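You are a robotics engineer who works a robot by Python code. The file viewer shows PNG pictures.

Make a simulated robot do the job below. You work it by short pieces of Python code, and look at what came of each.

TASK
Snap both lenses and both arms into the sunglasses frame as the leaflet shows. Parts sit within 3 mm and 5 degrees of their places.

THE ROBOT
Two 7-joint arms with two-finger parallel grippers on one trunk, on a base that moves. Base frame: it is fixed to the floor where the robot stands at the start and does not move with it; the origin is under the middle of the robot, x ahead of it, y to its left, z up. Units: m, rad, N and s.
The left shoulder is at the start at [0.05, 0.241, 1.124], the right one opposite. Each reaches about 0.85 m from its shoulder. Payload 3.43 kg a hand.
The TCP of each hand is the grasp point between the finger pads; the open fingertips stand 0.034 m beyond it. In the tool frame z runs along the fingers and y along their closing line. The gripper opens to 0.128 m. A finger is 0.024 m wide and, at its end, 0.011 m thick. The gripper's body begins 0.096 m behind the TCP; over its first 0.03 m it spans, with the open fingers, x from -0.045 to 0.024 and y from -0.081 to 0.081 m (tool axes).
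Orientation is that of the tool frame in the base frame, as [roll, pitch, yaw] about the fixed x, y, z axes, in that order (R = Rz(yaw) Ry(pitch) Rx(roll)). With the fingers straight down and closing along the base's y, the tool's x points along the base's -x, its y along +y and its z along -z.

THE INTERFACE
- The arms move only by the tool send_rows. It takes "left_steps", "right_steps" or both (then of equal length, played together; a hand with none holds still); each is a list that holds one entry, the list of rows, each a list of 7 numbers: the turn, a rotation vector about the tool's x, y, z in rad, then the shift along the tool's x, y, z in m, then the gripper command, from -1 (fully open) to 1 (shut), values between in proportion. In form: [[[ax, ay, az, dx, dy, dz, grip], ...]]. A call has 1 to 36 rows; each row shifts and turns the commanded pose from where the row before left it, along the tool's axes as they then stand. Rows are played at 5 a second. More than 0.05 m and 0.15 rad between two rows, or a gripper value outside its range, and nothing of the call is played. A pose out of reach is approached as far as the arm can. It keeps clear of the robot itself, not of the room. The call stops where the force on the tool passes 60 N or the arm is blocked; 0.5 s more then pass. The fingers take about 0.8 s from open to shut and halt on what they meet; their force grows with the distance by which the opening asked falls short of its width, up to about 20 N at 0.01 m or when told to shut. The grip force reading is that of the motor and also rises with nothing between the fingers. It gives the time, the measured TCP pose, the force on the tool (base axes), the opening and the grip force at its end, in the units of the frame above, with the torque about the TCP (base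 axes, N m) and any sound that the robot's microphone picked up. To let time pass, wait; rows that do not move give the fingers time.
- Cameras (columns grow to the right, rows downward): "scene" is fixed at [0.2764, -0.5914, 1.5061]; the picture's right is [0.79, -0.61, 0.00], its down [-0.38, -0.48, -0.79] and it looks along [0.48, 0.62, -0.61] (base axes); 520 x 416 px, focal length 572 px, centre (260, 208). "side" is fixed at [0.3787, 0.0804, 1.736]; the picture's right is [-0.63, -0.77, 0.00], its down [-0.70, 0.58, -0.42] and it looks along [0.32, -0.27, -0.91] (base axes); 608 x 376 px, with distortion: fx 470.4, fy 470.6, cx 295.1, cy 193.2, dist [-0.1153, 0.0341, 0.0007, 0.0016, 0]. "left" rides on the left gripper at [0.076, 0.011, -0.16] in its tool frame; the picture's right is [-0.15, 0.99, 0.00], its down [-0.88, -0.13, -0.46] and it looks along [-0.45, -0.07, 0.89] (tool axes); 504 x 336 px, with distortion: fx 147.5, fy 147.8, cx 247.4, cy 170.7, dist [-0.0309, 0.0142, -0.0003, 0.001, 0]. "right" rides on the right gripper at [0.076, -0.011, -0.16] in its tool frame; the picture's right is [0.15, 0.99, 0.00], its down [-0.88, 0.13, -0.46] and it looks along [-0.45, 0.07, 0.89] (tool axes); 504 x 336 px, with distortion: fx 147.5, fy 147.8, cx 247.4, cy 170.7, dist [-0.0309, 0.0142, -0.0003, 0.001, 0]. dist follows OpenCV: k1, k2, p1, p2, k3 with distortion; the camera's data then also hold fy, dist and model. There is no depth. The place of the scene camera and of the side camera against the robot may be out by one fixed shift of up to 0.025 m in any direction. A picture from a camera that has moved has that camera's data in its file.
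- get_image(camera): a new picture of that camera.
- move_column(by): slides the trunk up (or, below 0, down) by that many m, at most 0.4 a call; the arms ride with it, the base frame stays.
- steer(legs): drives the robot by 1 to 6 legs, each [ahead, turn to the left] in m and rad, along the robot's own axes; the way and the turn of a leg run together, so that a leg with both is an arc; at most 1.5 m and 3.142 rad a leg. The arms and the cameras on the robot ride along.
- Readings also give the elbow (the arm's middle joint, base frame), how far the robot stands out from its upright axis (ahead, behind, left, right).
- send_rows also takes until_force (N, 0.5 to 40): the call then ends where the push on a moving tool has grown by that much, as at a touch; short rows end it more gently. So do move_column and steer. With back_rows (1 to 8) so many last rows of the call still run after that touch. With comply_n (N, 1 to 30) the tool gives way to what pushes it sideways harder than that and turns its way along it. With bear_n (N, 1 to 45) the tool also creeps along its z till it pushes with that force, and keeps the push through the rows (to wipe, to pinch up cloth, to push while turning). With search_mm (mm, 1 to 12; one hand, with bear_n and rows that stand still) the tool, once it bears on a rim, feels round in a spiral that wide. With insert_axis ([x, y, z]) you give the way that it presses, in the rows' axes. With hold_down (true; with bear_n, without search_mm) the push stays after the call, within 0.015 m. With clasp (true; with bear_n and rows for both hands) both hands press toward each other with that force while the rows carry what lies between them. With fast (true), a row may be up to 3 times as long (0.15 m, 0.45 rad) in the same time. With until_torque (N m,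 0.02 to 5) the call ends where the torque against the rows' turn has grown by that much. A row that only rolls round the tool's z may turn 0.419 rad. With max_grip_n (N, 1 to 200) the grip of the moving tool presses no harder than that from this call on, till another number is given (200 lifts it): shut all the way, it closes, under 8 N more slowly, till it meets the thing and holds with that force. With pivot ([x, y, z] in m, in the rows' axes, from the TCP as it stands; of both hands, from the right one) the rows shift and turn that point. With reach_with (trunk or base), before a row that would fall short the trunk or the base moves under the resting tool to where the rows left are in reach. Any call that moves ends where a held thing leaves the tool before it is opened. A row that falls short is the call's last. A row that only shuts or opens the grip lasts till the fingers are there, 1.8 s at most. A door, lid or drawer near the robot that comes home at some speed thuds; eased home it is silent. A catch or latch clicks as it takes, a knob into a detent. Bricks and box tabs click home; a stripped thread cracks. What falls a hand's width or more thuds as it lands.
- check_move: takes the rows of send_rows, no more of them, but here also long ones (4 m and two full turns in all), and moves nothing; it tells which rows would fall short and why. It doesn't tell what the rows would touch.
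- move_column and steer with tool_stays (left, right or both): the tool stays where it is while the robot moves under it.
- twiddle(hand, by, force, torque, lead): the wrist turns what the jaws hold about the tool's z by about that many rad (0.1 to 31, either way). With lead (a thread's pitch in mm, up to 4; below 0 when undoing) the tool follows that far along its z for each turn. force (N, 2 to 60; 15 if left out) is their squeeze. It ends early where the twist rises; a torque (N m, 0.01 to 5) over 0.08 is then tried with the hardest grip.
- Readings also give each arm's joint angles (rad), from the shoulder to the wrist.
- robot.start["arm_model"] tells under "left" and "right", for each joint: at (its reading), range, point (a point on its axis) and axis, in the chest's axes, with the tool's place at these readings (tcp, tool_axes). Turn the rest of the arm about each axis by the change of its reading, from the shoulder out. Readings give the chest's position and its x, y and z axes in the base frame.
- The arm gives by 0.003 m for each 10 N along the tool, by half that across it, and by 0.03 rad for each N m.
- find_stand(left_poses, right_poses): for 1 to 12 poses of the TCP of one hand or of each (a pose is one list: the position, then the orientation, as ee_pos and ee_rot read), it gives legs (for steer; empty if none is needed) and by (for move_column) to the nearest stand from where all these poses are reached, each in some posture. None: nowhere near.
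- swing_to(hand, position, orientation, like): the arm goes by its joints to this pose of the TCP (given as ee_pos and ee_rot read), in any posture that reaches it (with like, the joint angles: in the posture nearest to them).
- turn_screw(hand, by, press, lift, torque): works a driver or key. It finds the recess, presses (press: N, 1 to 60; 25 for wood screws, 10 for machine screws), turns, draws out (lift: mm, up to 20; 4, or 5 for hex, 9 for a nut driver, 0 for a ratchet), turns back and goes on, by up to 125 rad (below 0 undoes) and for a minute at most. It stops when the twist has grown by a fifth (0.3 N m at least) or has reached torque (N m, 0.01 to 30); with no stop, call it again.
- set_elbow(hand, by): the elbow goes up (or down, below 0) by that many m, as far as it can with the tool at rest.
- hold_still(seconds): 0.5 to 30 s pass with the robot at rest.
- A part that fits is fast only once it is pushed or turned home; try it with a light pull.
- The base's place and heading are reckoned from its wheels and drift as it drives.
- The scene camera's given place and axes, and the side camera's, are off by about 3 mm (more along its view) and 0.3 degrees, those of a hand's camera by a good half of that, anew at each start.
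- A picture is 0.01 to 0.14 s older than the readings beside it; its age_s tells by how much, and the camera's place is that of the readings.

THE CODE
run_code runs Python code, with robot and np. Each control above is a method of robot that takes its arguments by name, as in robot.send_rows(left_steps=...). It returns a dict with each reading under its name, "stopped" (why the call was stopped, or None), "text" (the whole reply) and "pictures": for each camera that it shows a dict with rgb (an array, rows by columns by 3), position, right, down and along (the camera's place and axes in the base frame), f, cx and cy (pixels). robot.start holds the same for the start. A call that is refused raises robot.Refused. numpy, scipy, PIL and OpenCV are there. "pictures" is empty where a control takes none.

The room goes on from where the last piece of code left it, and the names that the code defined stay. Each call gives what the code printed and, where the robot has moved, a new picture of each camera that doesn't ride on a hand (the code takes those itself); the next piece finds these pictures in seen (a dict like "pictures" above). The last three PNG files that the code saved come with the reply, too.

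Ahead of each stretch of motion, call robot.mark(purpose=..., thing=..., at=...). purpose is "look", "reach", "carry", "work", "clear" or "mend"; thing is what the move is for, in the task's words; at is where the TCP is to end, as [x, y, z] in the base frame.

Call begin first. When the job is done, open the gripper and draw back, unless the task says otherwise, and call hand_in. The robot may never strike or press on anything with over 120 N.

Request:
begin()

```text
The code runs in /workdir/runs/start0.
clock: 0.0
left_ee_pos: [0.2939, 0.0775, 1.0862]
left_ee_rot: [-3.138, 0.0, -3.141]
left_ft_force: [0.7, 0.4, 0.0]
left_moment: [0.02, -0.01, 0.01]
left_gripper_width: 0.128
left_gripper_force: 0.0
left_joint angles: [2.009, 0.483, -1.314, 2.03, -1.007, 1.782, -1.48]
left_elbow: [0.3053, 0.3708, 1.2496]
right_ee_pos: [0.3171, -0.1959, 1.0474]
right_ee_rot: [-3.141, -0.002, 3.14]
right_ft_force: [0.1, 0.3, 0.3]
right_moment: [-0.01, 0.05, 0.01]
right_gripper_width: 0.1277
right_gripper_force: 0.0
right_joint angles: [-0.349, 2.426, 0.775, 2.19, -0.782, 1.309, -2.143]
right_elbow: [0.1431, -0.4348, 1.3445]
trunk travel left (down, up): [-0.295, 0.106]
robot x, y, heading: [-0.001, -0.0009, 0.001]
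stands out: [0.369, 0.28, 0.43, 0.506]
chest position: [-0.0003, -0.0001, 1.1235]
chest axes: [[1.0, 0.0, 0.0], [0.0, 1.0, 0.0], [0.0, 0.0, 1.0]]
at 0 s; pictures: scene, side
```

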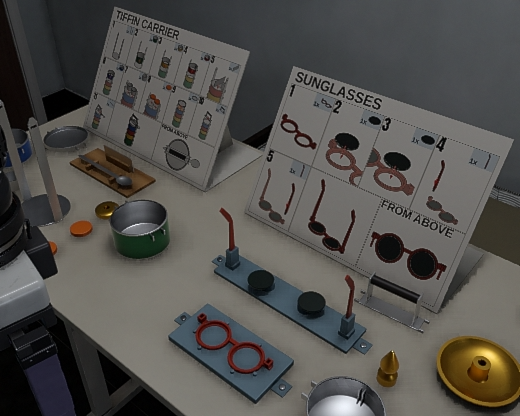

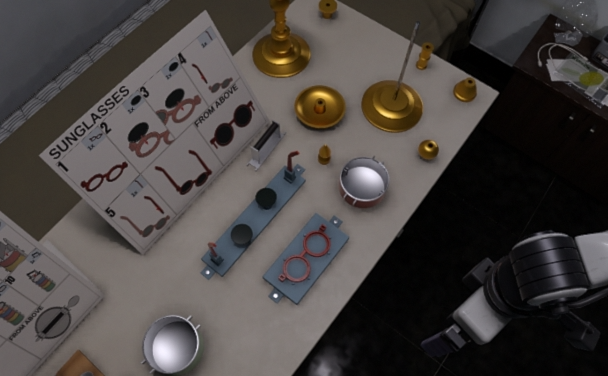

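```python
import cv2, json
from PIL import Image
print(robot.start.keys())
print(robot.start['text'])
print(robot.start['arm_model'])
P=robot.start['pictures']
for k,v in P.items():
    print(k,{a:b for a,b in v.items() if a!='rgb'})
def crop(p,box,s,name):
    im=Image.fromarray(p['rgb'] if isinstance(p,dict) else p).crop(box)
    im=im.resize((int(im.width*s),int(im.height*s)),Image.BICUBIC); im.save(name)
crop(P['scene'],(240,55,520,320),4,'a.png')
crop(P['scene'],(150,190,400,416),5,'b.png')
crop(P['side'],(180,130,370,320),6,'c.png')
```

```text
dict_keys(['stopped', 'text', 'clock', 'left_ee_pos', 'left_ee_rot', 'left_ft_force', 'left_moment', 'left_gripper_width', 'left_gripper_force', 'left_joint angles', 'left_elbow', 'right_ee_pos', 'right_ee_rot', 'right_ft_force', 'right_moment', 'right_gripper_width', 'right_gripper_force', 'right_joint angles', 'right_elbow', 'trunk travel left (down, up)', 'robot x, y, heading', 'stands out', 'chest position', 'chest axes', 'pictures', 'arm_model'])
clock: 0.0
left_ee_pos: [0.2939, 0.0775, 1.0862]
left_ee_rot: [-3.138, 0.0, -3.141]
left_ft_force: [0.7, 0.4, 0.0]
left_moment: [0.02, -0.01, 0.01]
left_gripper_width: 0.128
left_gripper_force: 0.0
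left_joint angles: [2.009, 0.483, -1.314, 2.03, -1.007, 1.782, -1.48]
left_elbow: [0.3053, 0.3708, 1.2496]
right_ee_pos: [0.3171, -0.1959, 1.0474]
right_ee_rot: [-3.141, -0.002, 3.14]
right_ft_force: [0.1, 0.3, 0.3]
right_moment: [-0.01, 0.05, 0.01]
right_gripper_width: 0.1277
right_gripper_force: 0.0
right_joint angles: [-0.349, 2.426, 0.775, 2.19, -0.782, 1.309, -2.143]
right_elbow: [0.1431, -0.4348, 1.3445]
trunk travel left (down, up): [-0.295, 0.106]
robot x, y, heading: [-0.001, -0.0009, 0.001]
stands out: [0.369, 0.28, 0.43, 0.506]
chest position: [-0.0003, -0.0001, 1.1235]
chest axes: [[1.0, 0.0, 0.0], [0.0, 1.0, 0.0], [0.0, 0.0, 1.0]]
{'left': {'at': [2.00905, 0.48328, -1.31371, 2.03017, -1.00618, 1.78198, -1.48004], 'range': [[-1.15192, 2.96706], [-0.40143, 2.56563], [-2.56563, 2.56563], [0.03491, 2.51327], [-2.86234, 2.86234], [-2.00713, 2.00713], [-3.00197, 3.00197]], 'point': [[0.05, 0.1767, 0.0], [0.05, 0.2411, 0.0], [0.1246, 0.2844, 0.0349], [0.3045, 0.3681, 0.1249], [0.3132, 0.2753, 0.1556], [0.2954, 0.0767, 0.1986], [0.2954, 0.0767, 0.1436]], 'axis': [[0.0, -1.0, 0.0], [-0.4243, 0.0, 0.9055], [-0.8018, -0.4647, -0.3757], [0.5173, -0.2251, -0.8257], [0.0873, 0.9736, -0.2107], [0.996, -0.0893, 0.0004], [-0.0003, 0.001, 1.0]], 'slides': [False, False, False, False, False, False, False], 'tcp': [0.2954, 0.0765, -0.0374], 'tool_axes': [[-1.0, -0.0013, -0.0003], [-0.0013, 1.0, -0.001], [0.0003, -0.001, -1.0]]}, 'right': {'at': [-0.34872, 2.42548, 0.77545, 2.19109, -0.78121, 1.30865, -2.14309], 'range': [[-1.15192, 2.96706], [-0.40143, 2.56563], [-2.56563, 2.56563], [0.03491, 2.51327], [-2.86234, 2.86234], [-2.00713, 2.00713], [-3.00197, 3.00197]], 'point': [[0.05, -0.1768, 0.0], [0.05, -0.2412, 0.0], [0.074, -0.3022, 0.0659], [0.1465, -0.4341, 0.2235], [0.2106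, -0.3608, 0.2124], [0.3175, -0.1953, 0.1595], [0.3175, -0.1953, 0.1045]], 'axis': [[0.0, -1.0, 0.0], [-0.9398, 0.0, 0.3418], [0.2578, -0.6565, 0.7089], [-0.4976, 0.5387, 0.6798], [0.524, 0.8113, -0.2593], [-0.84, 0.5425, -0.0003], [0.0002, -0.0002, -1.0]], 'slides': [False, False, False, False, False, False, False], 'tcp': [0.3176, -0.1953, -0.0765], 'tool_axes': [[-1.0, 0.0011, -0.0002], [0.0011, 1.0, -0.0002], [0.0002, -0.0002, -1.0]]}}
scene {'position': array([ 0.2764, -0.5914,  1.5061]), 'right': array([ 0.7905, -0.6124,  0.    ]), 'down': array([-0.375 , -0.4841, -0.7906]), 'along': array([ 0.4842,  0.625 , -0.6124]), 'f': 571.5, 'cx': 260.0, 'cy': 208.0, 'age_s': 0.022}
right {'position': array([ 0.2421, -0.207 ,  1.2064]), 'right': array([-1.452e-01,  9.894e-01, -6.000e-04]), 'down': array([0.8807, 0.1296, 0.4558]), 'along': array([ 0.451 ,  0.0657, -0.8902]), 'f': 147.5, 'cx': 247.4, 'cy': 170.7, 'fy': 147.8, 'dist': array([-0.0309,  0.0142, -0.0003,  0.001 ,  0.    ]), 'model': 'radial', 'age_s': 0.044}
left {'position': array([0.2206, 0.087 , 1.2453]), 'right': array([ 0.1456,  0.9893, -0.0012]), 'down': array([ 0.8806, -0.1291,  0.4561]), 'along': array([ 0.451 , -0.0676, -0.8899]), 'f': 147.5, 'cx': 247.4, 'cy': 170.7, 'fy': 147.8, 'dist': array([-0.0309,  0.0142, -0.0003,  0.001 ,  0.    ]), 'model': 'radial', 'age_s': 0.034}
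side {'position': array([0.3787, 0.0804, 1.736 ]), 'right': array([-0.6342, -0.7732,  0.    ]), 'down': array([-0.7023,  0.5761, -0.4182]), 'along': array([ 0.3234, -0.2652, -0.9084]), 'f': 470.4, 'cx': 295.1, 'cy': 193.2, 'fy': 470.6, 'dist': array([-0.1153,  0.0341,  0.0007,  0.0016,  0.    ]), 'model': 'radial', 'age_s': 0.018}
at 0 s; pictures: a.png, b.png, c.png
```

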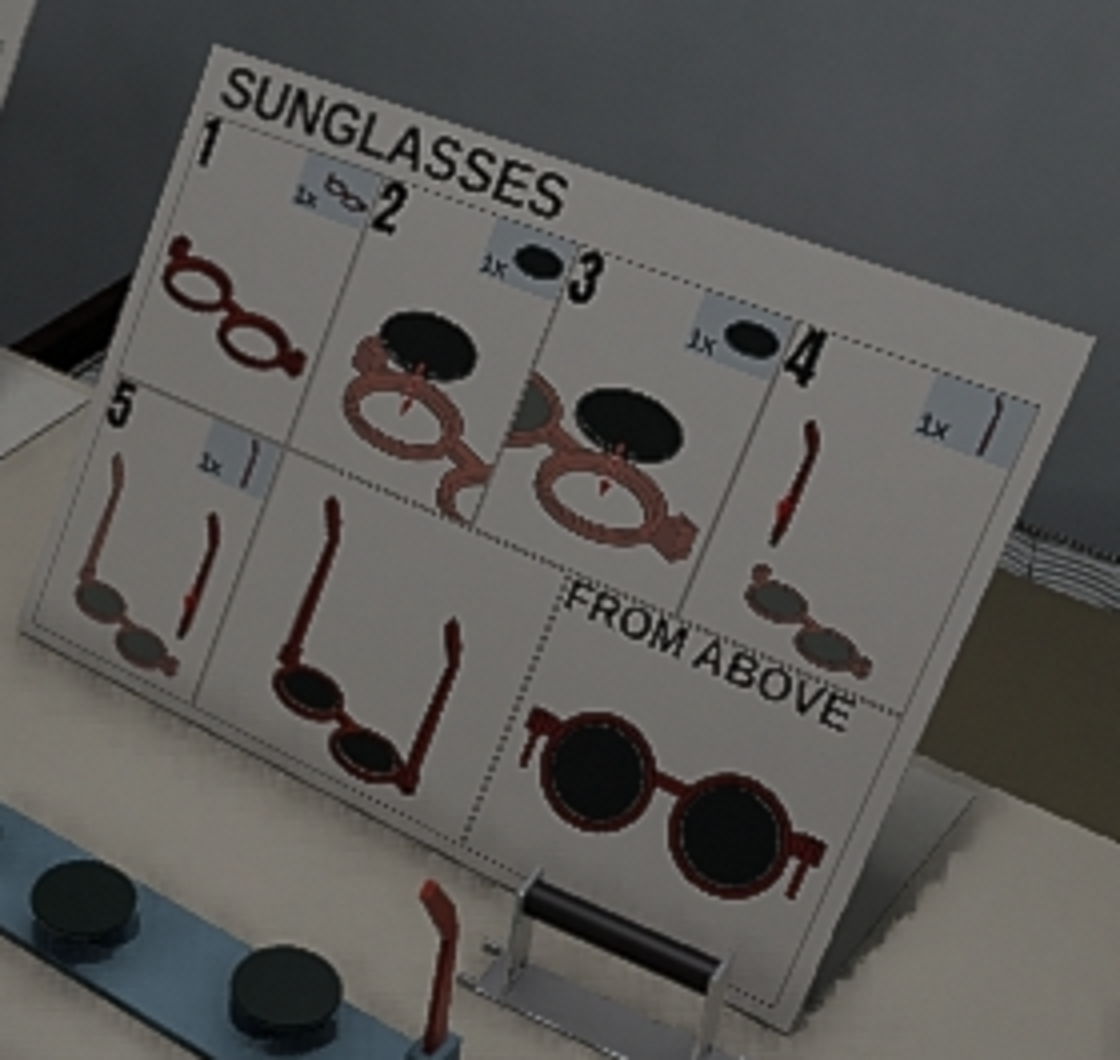

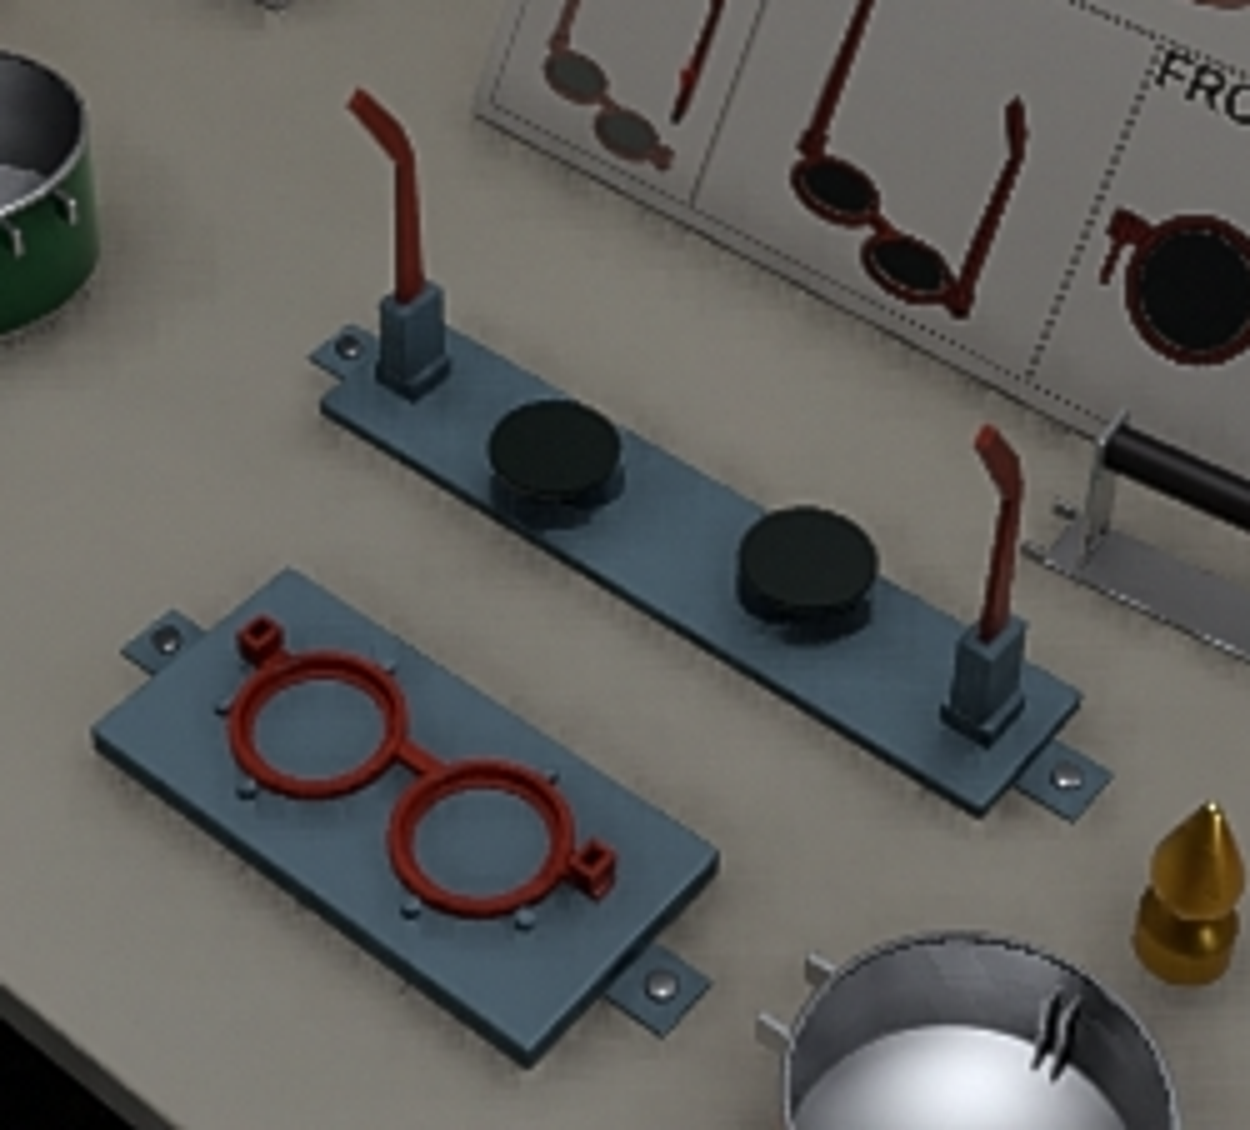

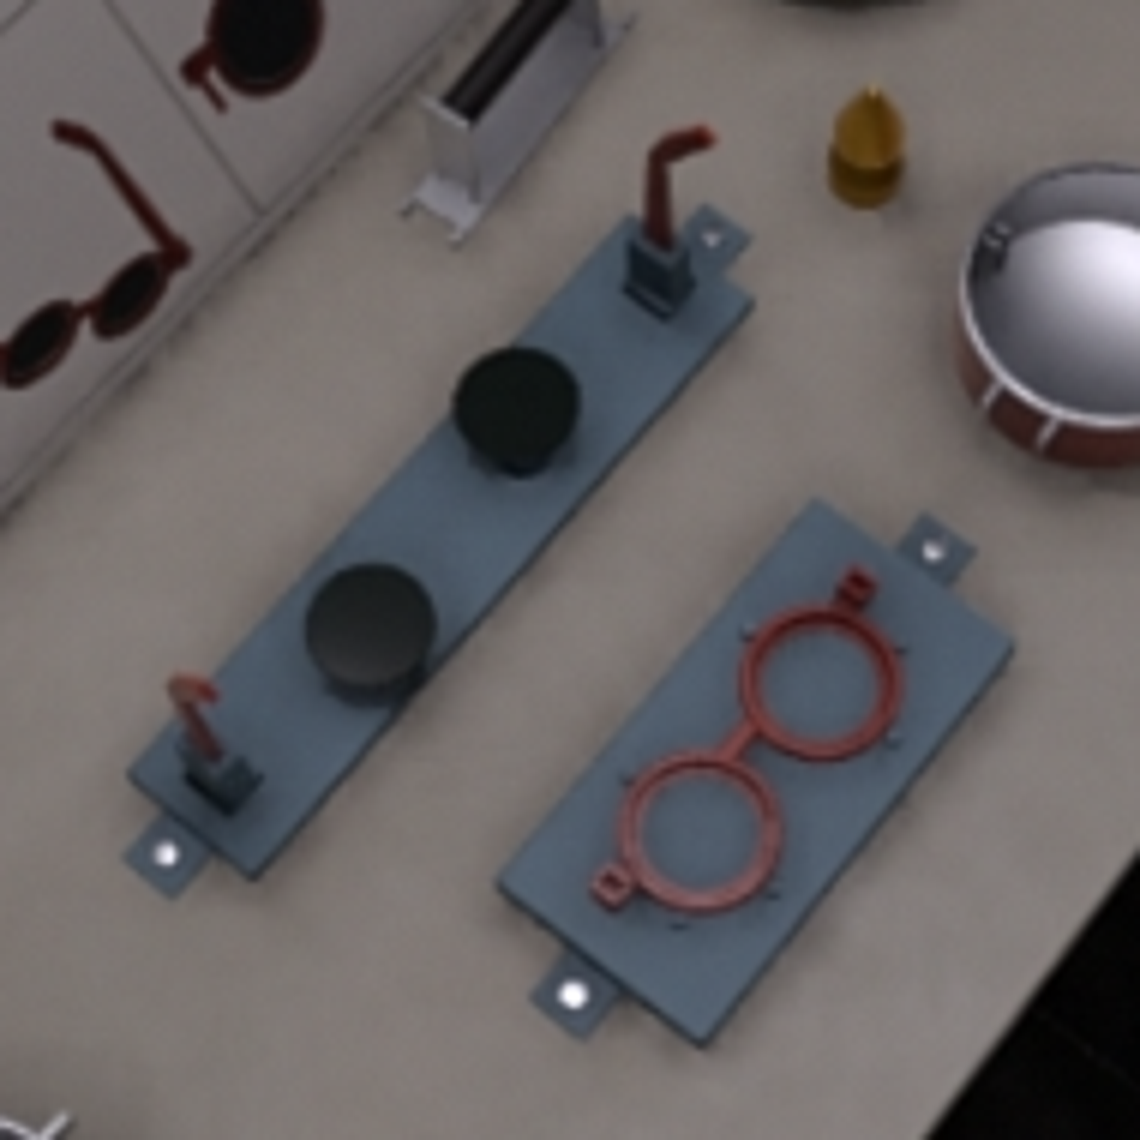

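```python
def shot(cam,n=6):
    ims=[]
    for i in range(n):
        r=robot.get_image(camera=cam); p=r['pictures'][cam]; ims.append(p['rgb'].astype(float))
    p=dict(p); p['f32']=np.mean(ims,0); p['rgb']=np.clip(p['f32']+.5,0,255).astype(np.uint8); p['sd']=np.std(ims,0).mean()
    return p
S0={c:shot(c) for c in ['scene','side','left','right']}
for c in S0: print(c,S0[c]['sd'])
crop(S0['left'],(0,0,504,336),3,'a.png')
crop(S0['right'],(0,0,504,336),3,'b.png')
crop(S0['side'],(30,0,290,260),5,'c.png')
r=robot.get_image(camera='side');print(r['text'])
```

```text
scene 0.6806593303865791
side 0.6768567709808738
left 2.919545113458934
right 1.791531996938952
taken
at 0 s; pictures: a.png, b.png, c.png
```

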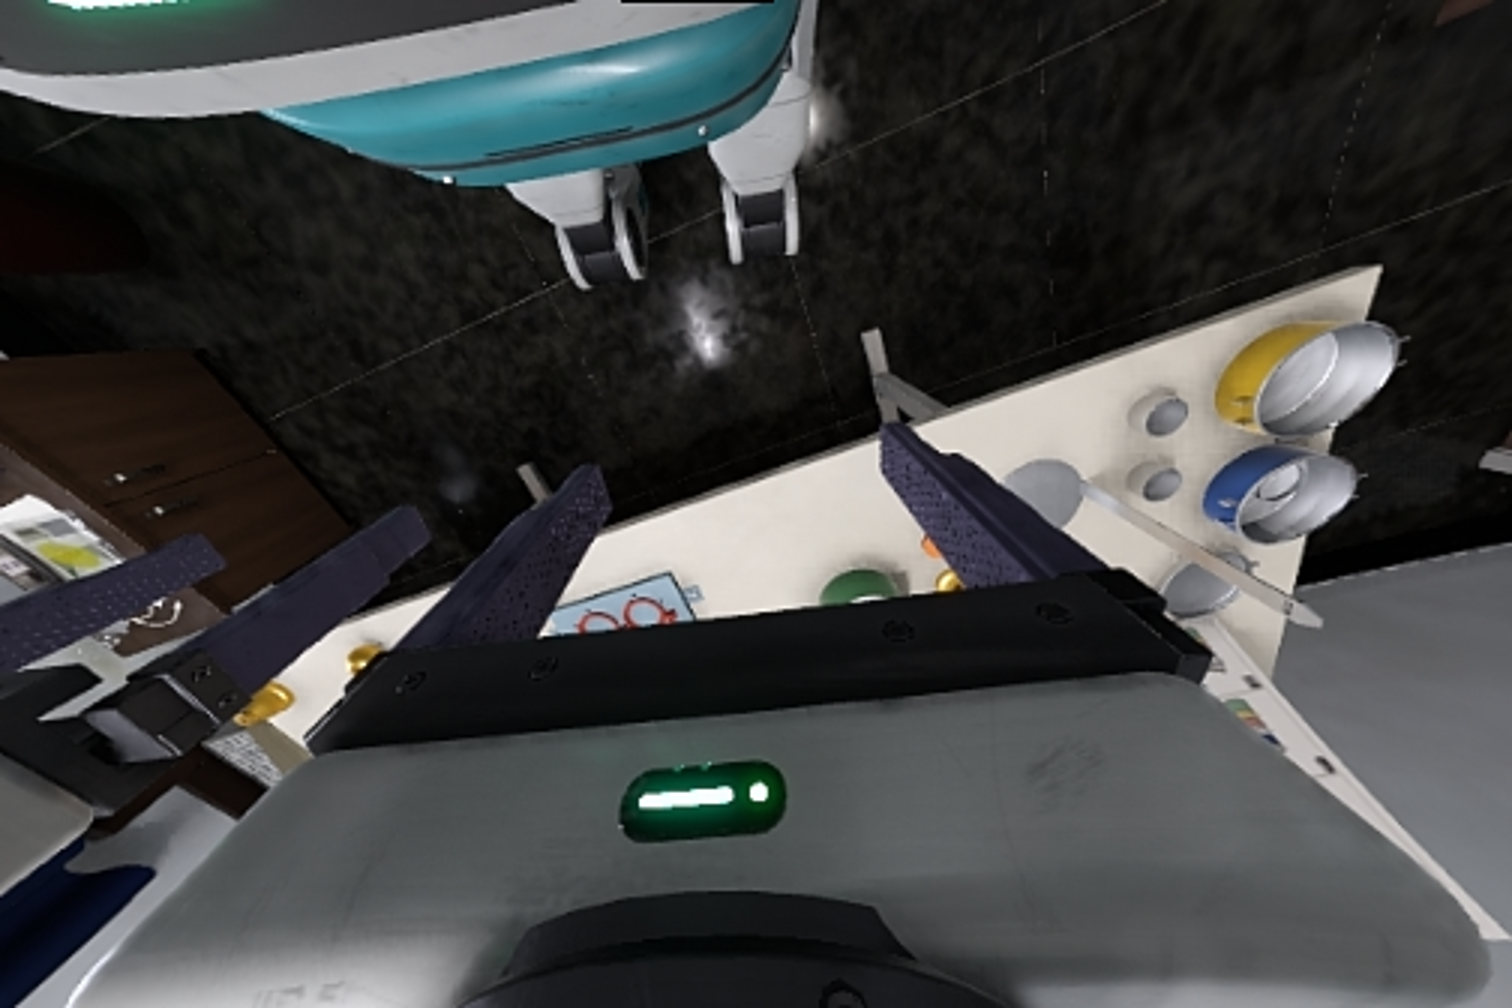

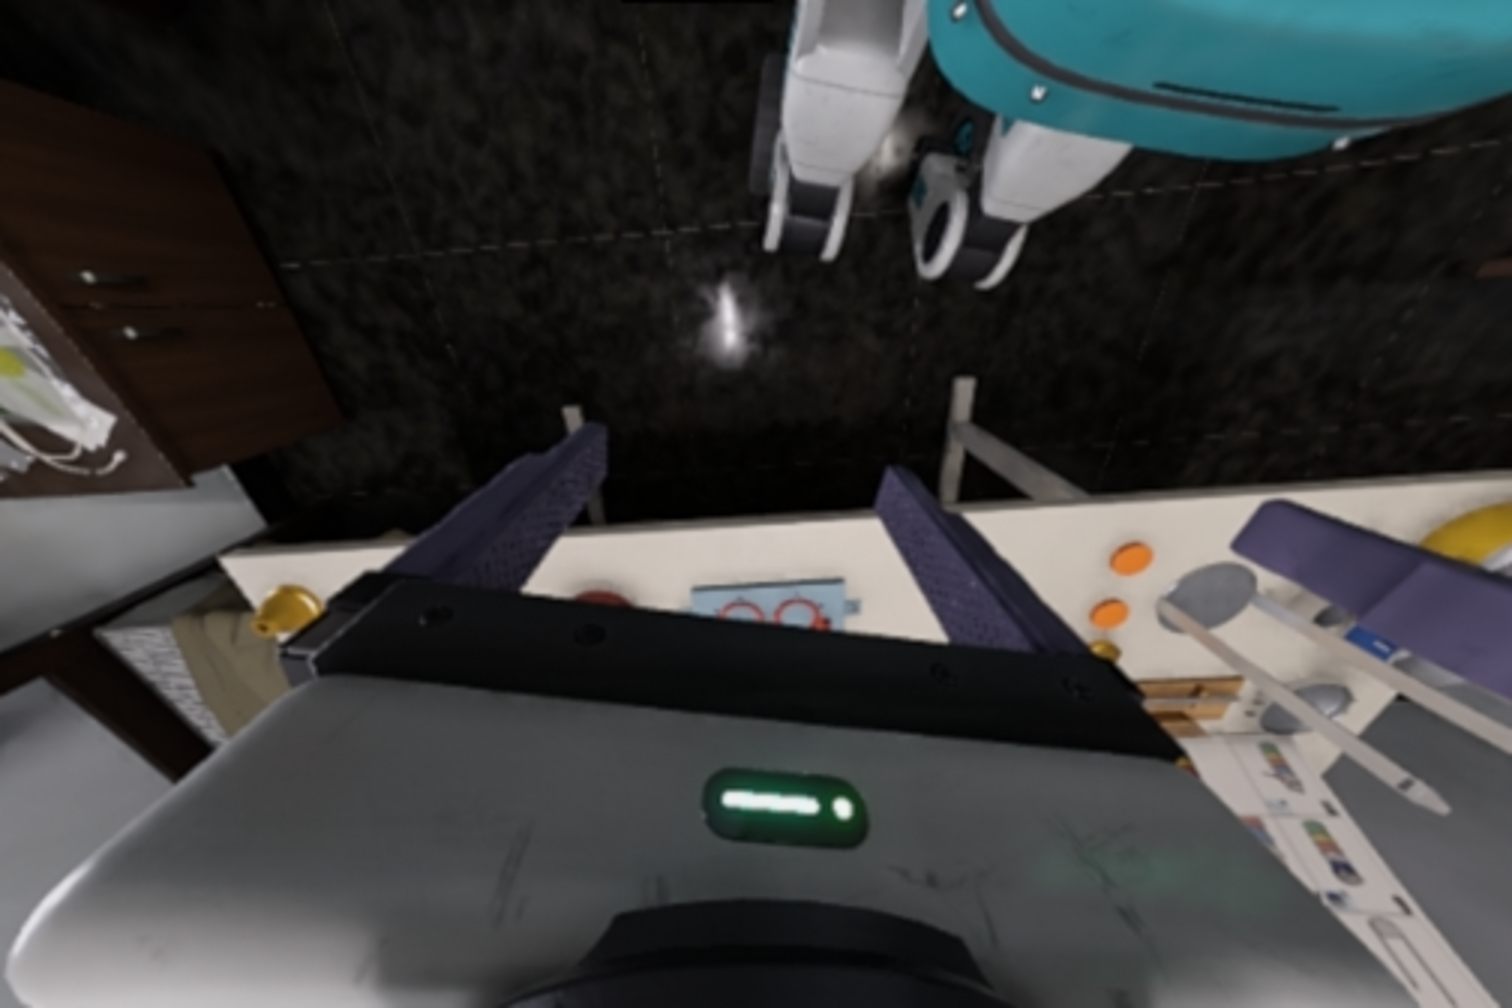

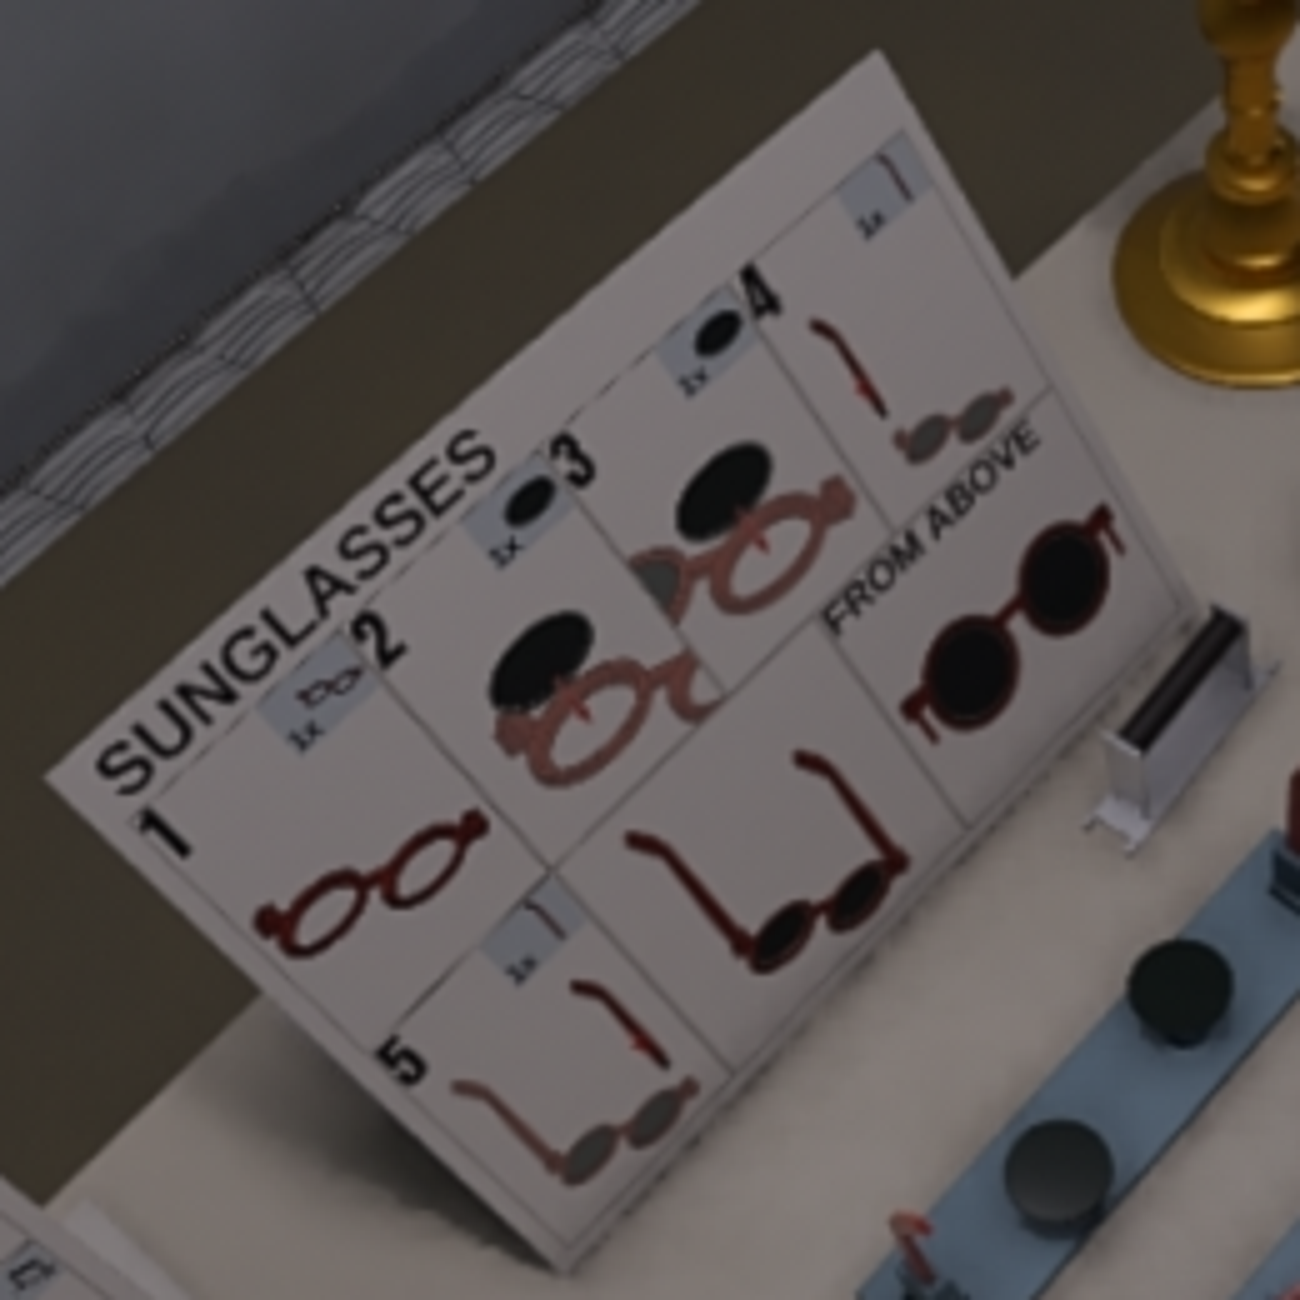

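```python
from scipy.spatial.transform import Rotation as Rot
from scipy.optimize import least_squares
np.set_printoptions(precision=4,suppress=True,linewidth=150)
def KD(p):
    K=np.array([[p['f'],0,p['cx']],[0,p.get('fy',p['f']),p['cy']],[0,0,1.]])
    return K,np.array(p.get('dist',np.zeros(5)),float)
def RC(p):
    R=np.array([p['right'],p['down'],p['along']]); u,s,vt=np.linalg.svd(R); return u@vt
def ray(p,uv):
    K,D=KD(p); x=cv2.undistortPointsIter(np.array([[uv]],float),K,D,None,None,(3,100,1e-9))[0,0]
    d=RC(p).T@np.array([x[0],x[1],1]); return np.array(p['position'],float),d/np.linalg.norm(d)
def proj(p,X):
    K,D=KD(p); X=np.atleast_2d(X); Xc=(X-p['position'])@RC(p).T
    return cv2.projectPoints(Xc.astype(float),np.zeros(3),np.zeros(3),K,D)[0][:,0]
def tri(obs):
    A=np.zeros((3,3));b=np.zeros(3);rs=[ray(p,uv) for p,uv in obs]
    for o,d in rs:
        M=np.eye(3)-np.outer(d,d);A+=M;b+=M@o
    X=np.linalg.solve(A,b)
    return X,[round(float(np.linalg.norm(np.cross(X-o,d)))*1000,1) for o,d in rs]
def onz(p,uv,z):
    o,d=ray(p,uv);return o+d*(z-o[2])/d[2]
sc=lambda x,y:(150+x/5,190+y/5); sd=lambda x,y:(180+x/6,130+y/6)
F={'jigscrewL':(sc(167,640),sd(573,994)),'jigscrewR':(sc(661,985),sd(932,550)),
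'rackscrewL':(sc(348,346),sd(166,854)),'rackscrewR':(sc(1066,775),sd(711,238)),
'lensL':(sc(555,447),sd(371,625)),'lensR':(sc(808,557),sd(517,405)),
'ringL':(sc(318,720),sd(701,830)),'ringR':(sc(481,833),sd(822,680)),
'sockL':(sc(260,630),sd(610,884)),'sockR':(sc(594,857),sd(857,582)),
'tipL':(sc(357,96),sd(210,688)),'tipR':(sc(987,433),sd(707,135)),
'jigFL':(sc(290,567),sd(498,882)),'jigFR':(sc(719,853),sd(817,497)),'jigNR':(sc(528,1050),sd(1015,643)),'jigNL':(sc(93,730),sd(703,1042)),
'holdL':(sc(411,298),sd(212,757)),'holdR':(sc(990,637),sd(658,247)),
'leafTL':((240+213/4,55+44/4),(30+46/5,776/5)),'leafTR':((240+1097/4,55+338/4),(30+878/5,48/5)),'leafBL':((240+20/4,55+632/4),(30+562/5,1274/5))}
T={}
for k,(a,b) in F.items():
    T[k],e=tri([(S0['scene'],a),(S0['side'],b)]);print(k,T[k],e)
def cropg(p,box,s,name,g=0.7):
    a=p['f32'] if 'f32' in p else p['rgb'].astype(float)
    a=a[box[1]:box[3],box[0]:box[2]]
    a=cv2.resize(a,None,fx=s,fy=s,interpolation=cv2.INTER_CUBIC)
    a=np.clip(a/max(np.percentile(a,99.5),1),0,1)**g*255
    a=np.ascontiguousarray(a.astype(np.uint8))
    if name: Image.fromarray(a).save(name)
    return a
cropg(S0['scene'],(185,300,285,385),12,'a.png')
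cropg(S0['scene'],(205,200,295,305),11,'b.png')
cropg(S0['scene'],(285,265,375,355),12,'c.png')
```

```text
jigscrewL [ 0.5625 -0.0198  0.7942] [1.1, 1.1]
jigscrewR [ 0.6067 -0.2188  0.7931] [0.8, 0.8]
rackscrewL [0.6882 0.0588 0.7953] [1.0, 1.0]
rackscrewR [ 0.754  -0.2375  0.7937] [0.5, 0.5]
lensL [ 0.7039 -0.0434  0.8144] [0.7, 0.7]
lensR [ 0.7378 -0.1339  0.8146] [0.4, 0.4]
ringL [ 0.5767 -0.0869  0.8072] [0.6, 0.6]
ringR [ 0.591  -0.1528  0.808 ] [0.9, 0.9]
sockL [ 0.5799 -0.0503  0.8141] [0.9, 0.9]
sockR [ 0.6092 -0.184   0.8142] [0.8, 0.8]
tipL [0.674  0.0226 0.9395] [0.7, 0.7]
tipR [ 0.7263 -0.2116  0.9385] [0.3, 0.3]
jigFL [ 0.6078 -0.0233  0.8012] [0.3, 0.3]
jigFR [ 0.6462 -0.1979  0.8008] [0.8, 0.8]
jigNR [ 0.5603 -0.216   0.8002] [0.8, 0.8]
jigNL [ 0.5217 -0.0425  0.8009] [0.7, 0.7]
holdL [0.694  0.0282 0.8361] [0.8, 0.8]
holdR [ 0.7466 -0.2065  0.8349] [0.7, 0.7]
leafTL [0.9527 0.1766 1.0567] [1.7, 1.7]
leafTR [ 1.0438 -0.2345  1.0565] [1.3, 1.3]
leafBL [0.8095 0.1456 0.7895] [0.5, 0.5]
at 0 s; pictures: a.png, b.png, c.png
```

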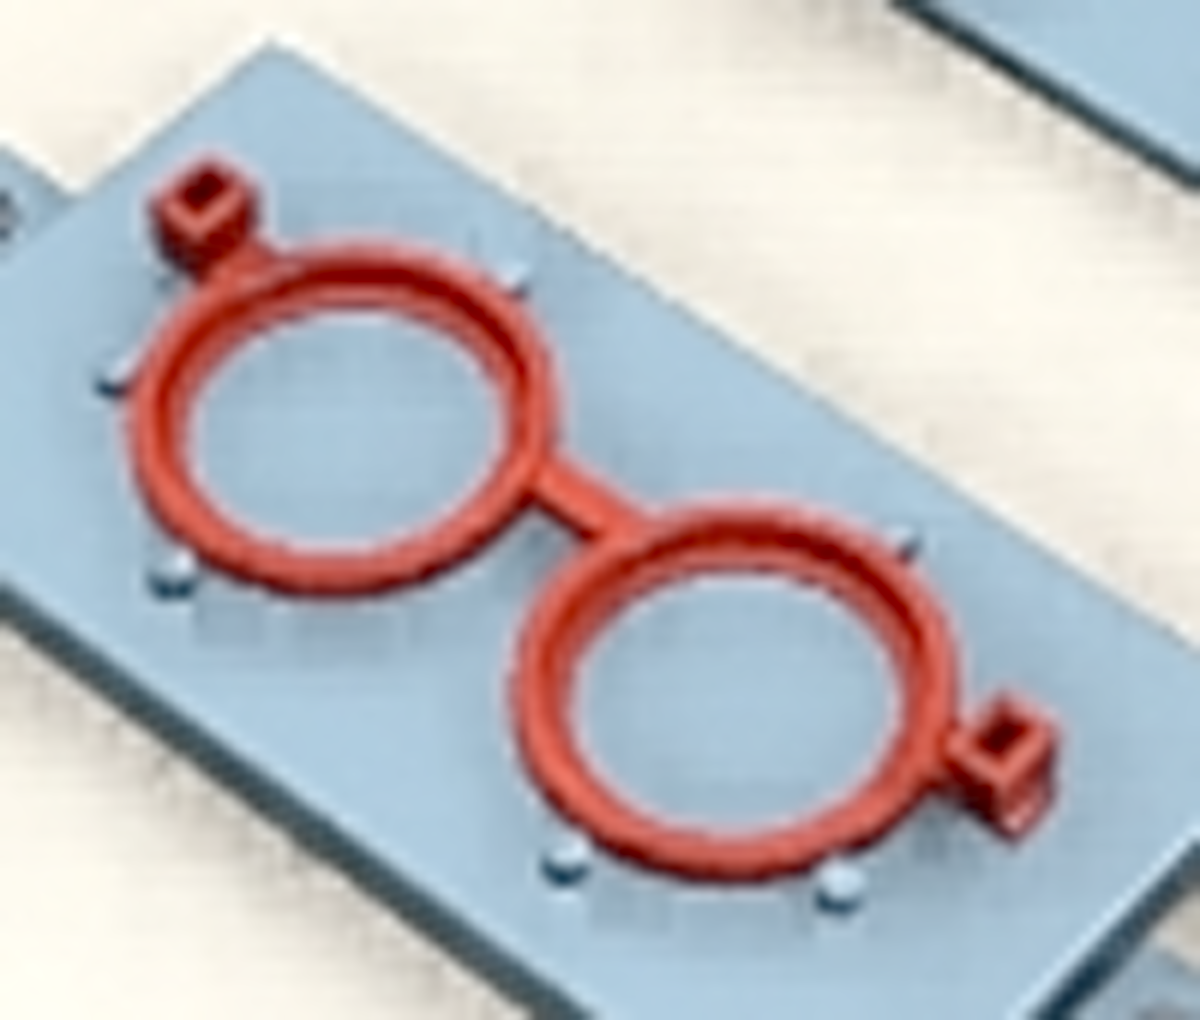

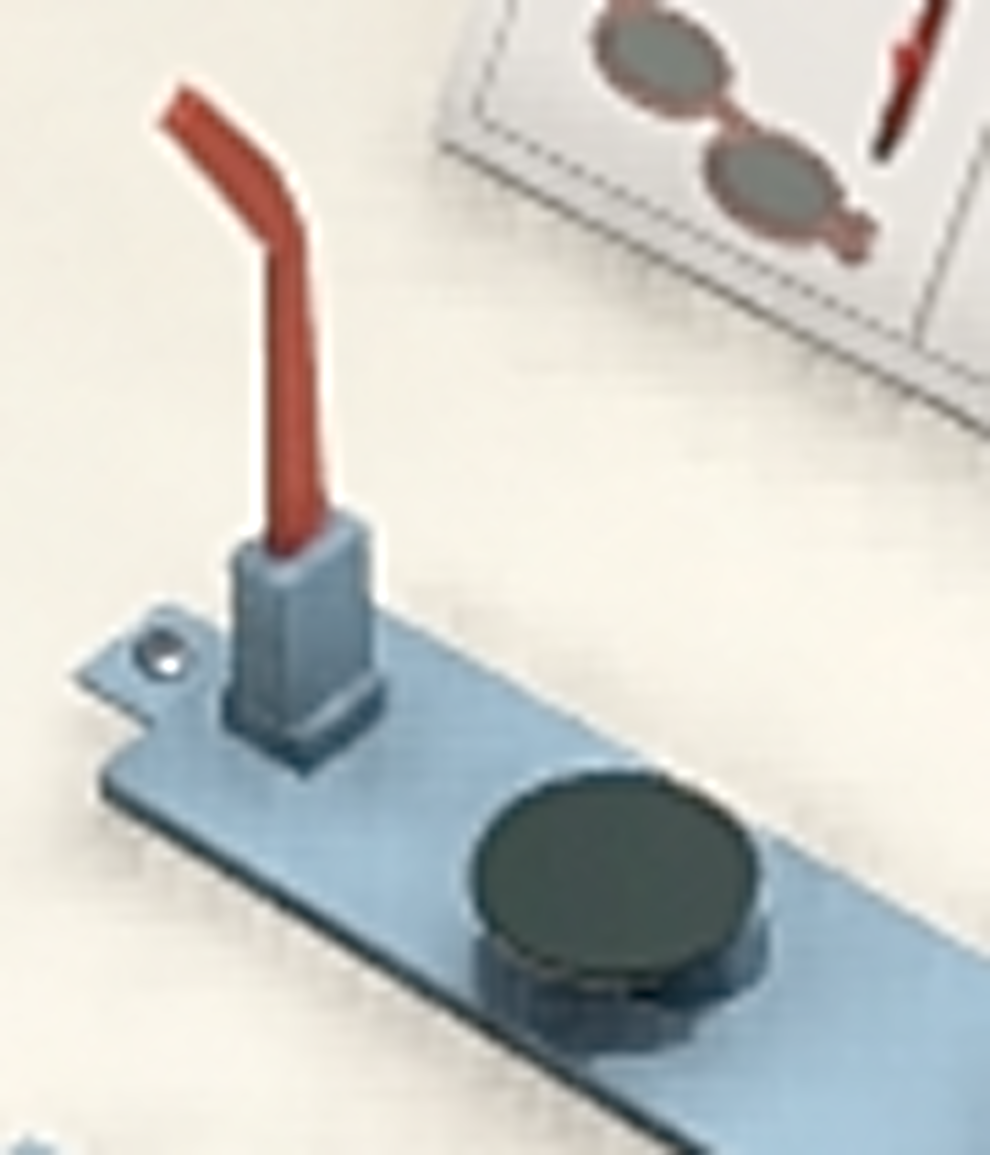

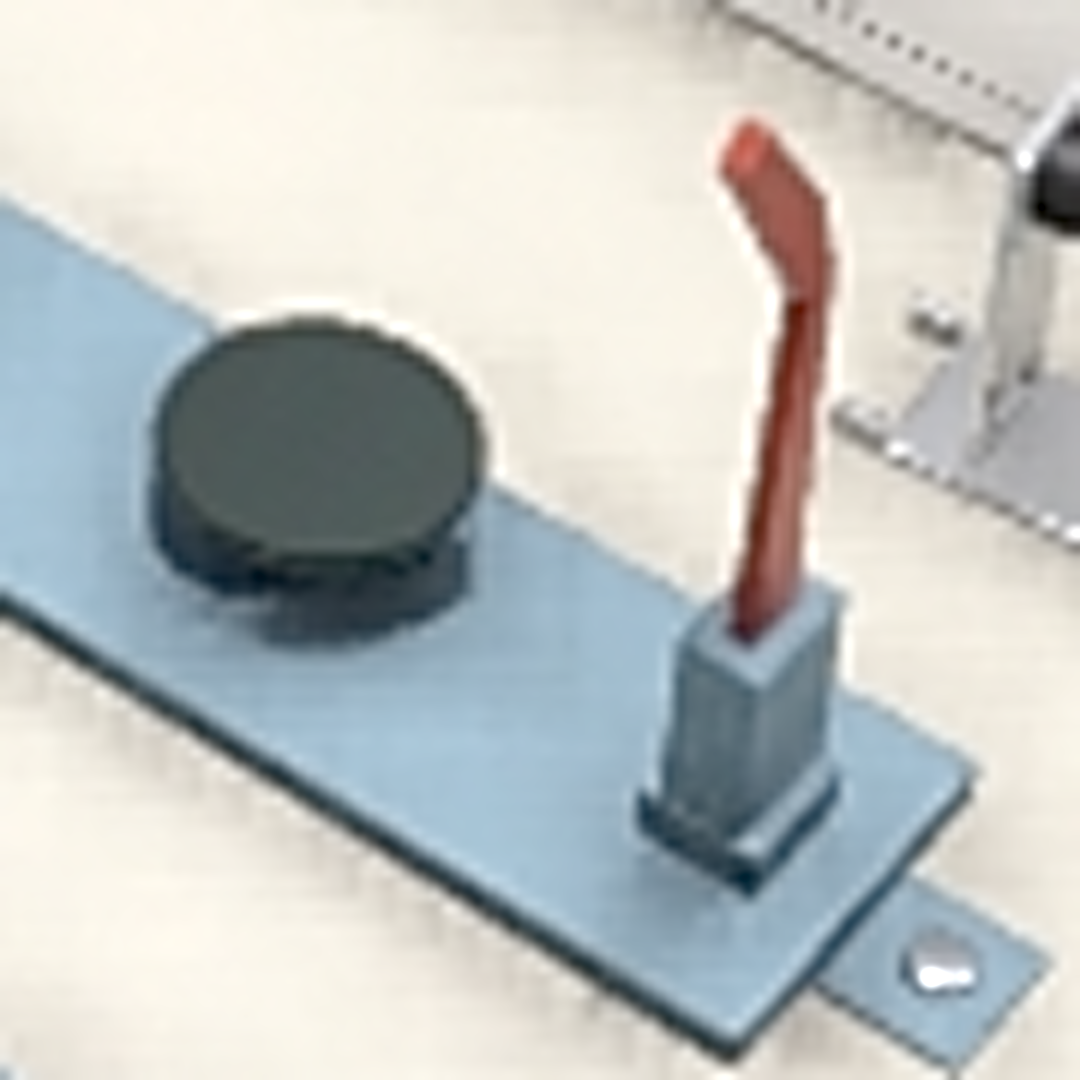

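```python
def rect(p,O,U,V,W,H,g=0.7):
    gx,gy=np.meshgrid(np.linspace(0,1,W),np.linspace(0,1,H))
    X=O+gx[...,None]*U+gy[...,None]*V
    uv=projf(p,X.reshape(-1,3)).reshape(H,W,2).astype(np.float32)
    a=cv2.remap((p['f32'] if 'f32' in p else p['rgb']).astype(np.float32),uv[...,0],uv[...,1],cv2.INTER_CUBIC)
    return (np.clip(a/np.percentile(a,99.5),0,1)**g*255).astype(np.uint8)
def projf(p,X):
    K,D=KD(p); Xc=(np.atleast_2d(X)-p['position'])@RC(p).T
    x=Xc[:,0]/Xc[:,2];y=Xc[:,1]/Xc[:,2];r2=x*x+y*y;k=1+D[0]*r2+D[1]*r2**2+D[4]*r2**3
    xd=x*k+2*D[2]*x*y+D[3]*(r2+2*x*x);yd=y*k+D[2]*(r2+2*y*y)+2*D[3]*x*y
    return np.stack([K[0,0]*xd+K[0,2],K[1,1]*yd+K[1,2]],1)
Image.fromarray(rect(S0['scene'],T['leafTL'],T['leafTR']-T['leafTL'],T['leafBL']-T['leafTL'],1400,1000)).save('a.png')
for c,box,nm in [('left',(175,175,245,220),'b.png'),('right',(222,180,292,220),'c.png')]:
    a=cropg(S0[c],box,16,None,1)
    for k in ['jigNL','jigNR','jigscrewL','ringL','ringR','sockL']:
        uv=(projf(S0[c],T[k])[0]-box[:2])*16
        cv2.drawMarker(a,tuple(int(t) for t in uv),(0,255,0),0,14,2);print(c,k,uv)
    Image.fromarray(a).save(nm)
```

```text
left jigNL [793.4232 277.1745]
left jigNR [132.8675 487.8308]
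left jigscrewL [927.0945 388.657 ]
left ringL [658.5374 502.1201]
left ringR [409.6756 578.7091]
left sockL [806.9746 514.9279]
right jigNL [985.4801 243.2119]
right jigNR [150.4415 290.7   ]
right jigscrewL [1030.7561  384.6383]
right ringL [729.5067 440.1528]
right ringR [420.8856 458.685 ]
right sockL [894.7904 491.2207]
at 0 s; pictures: a.png, b.png, c.png
```

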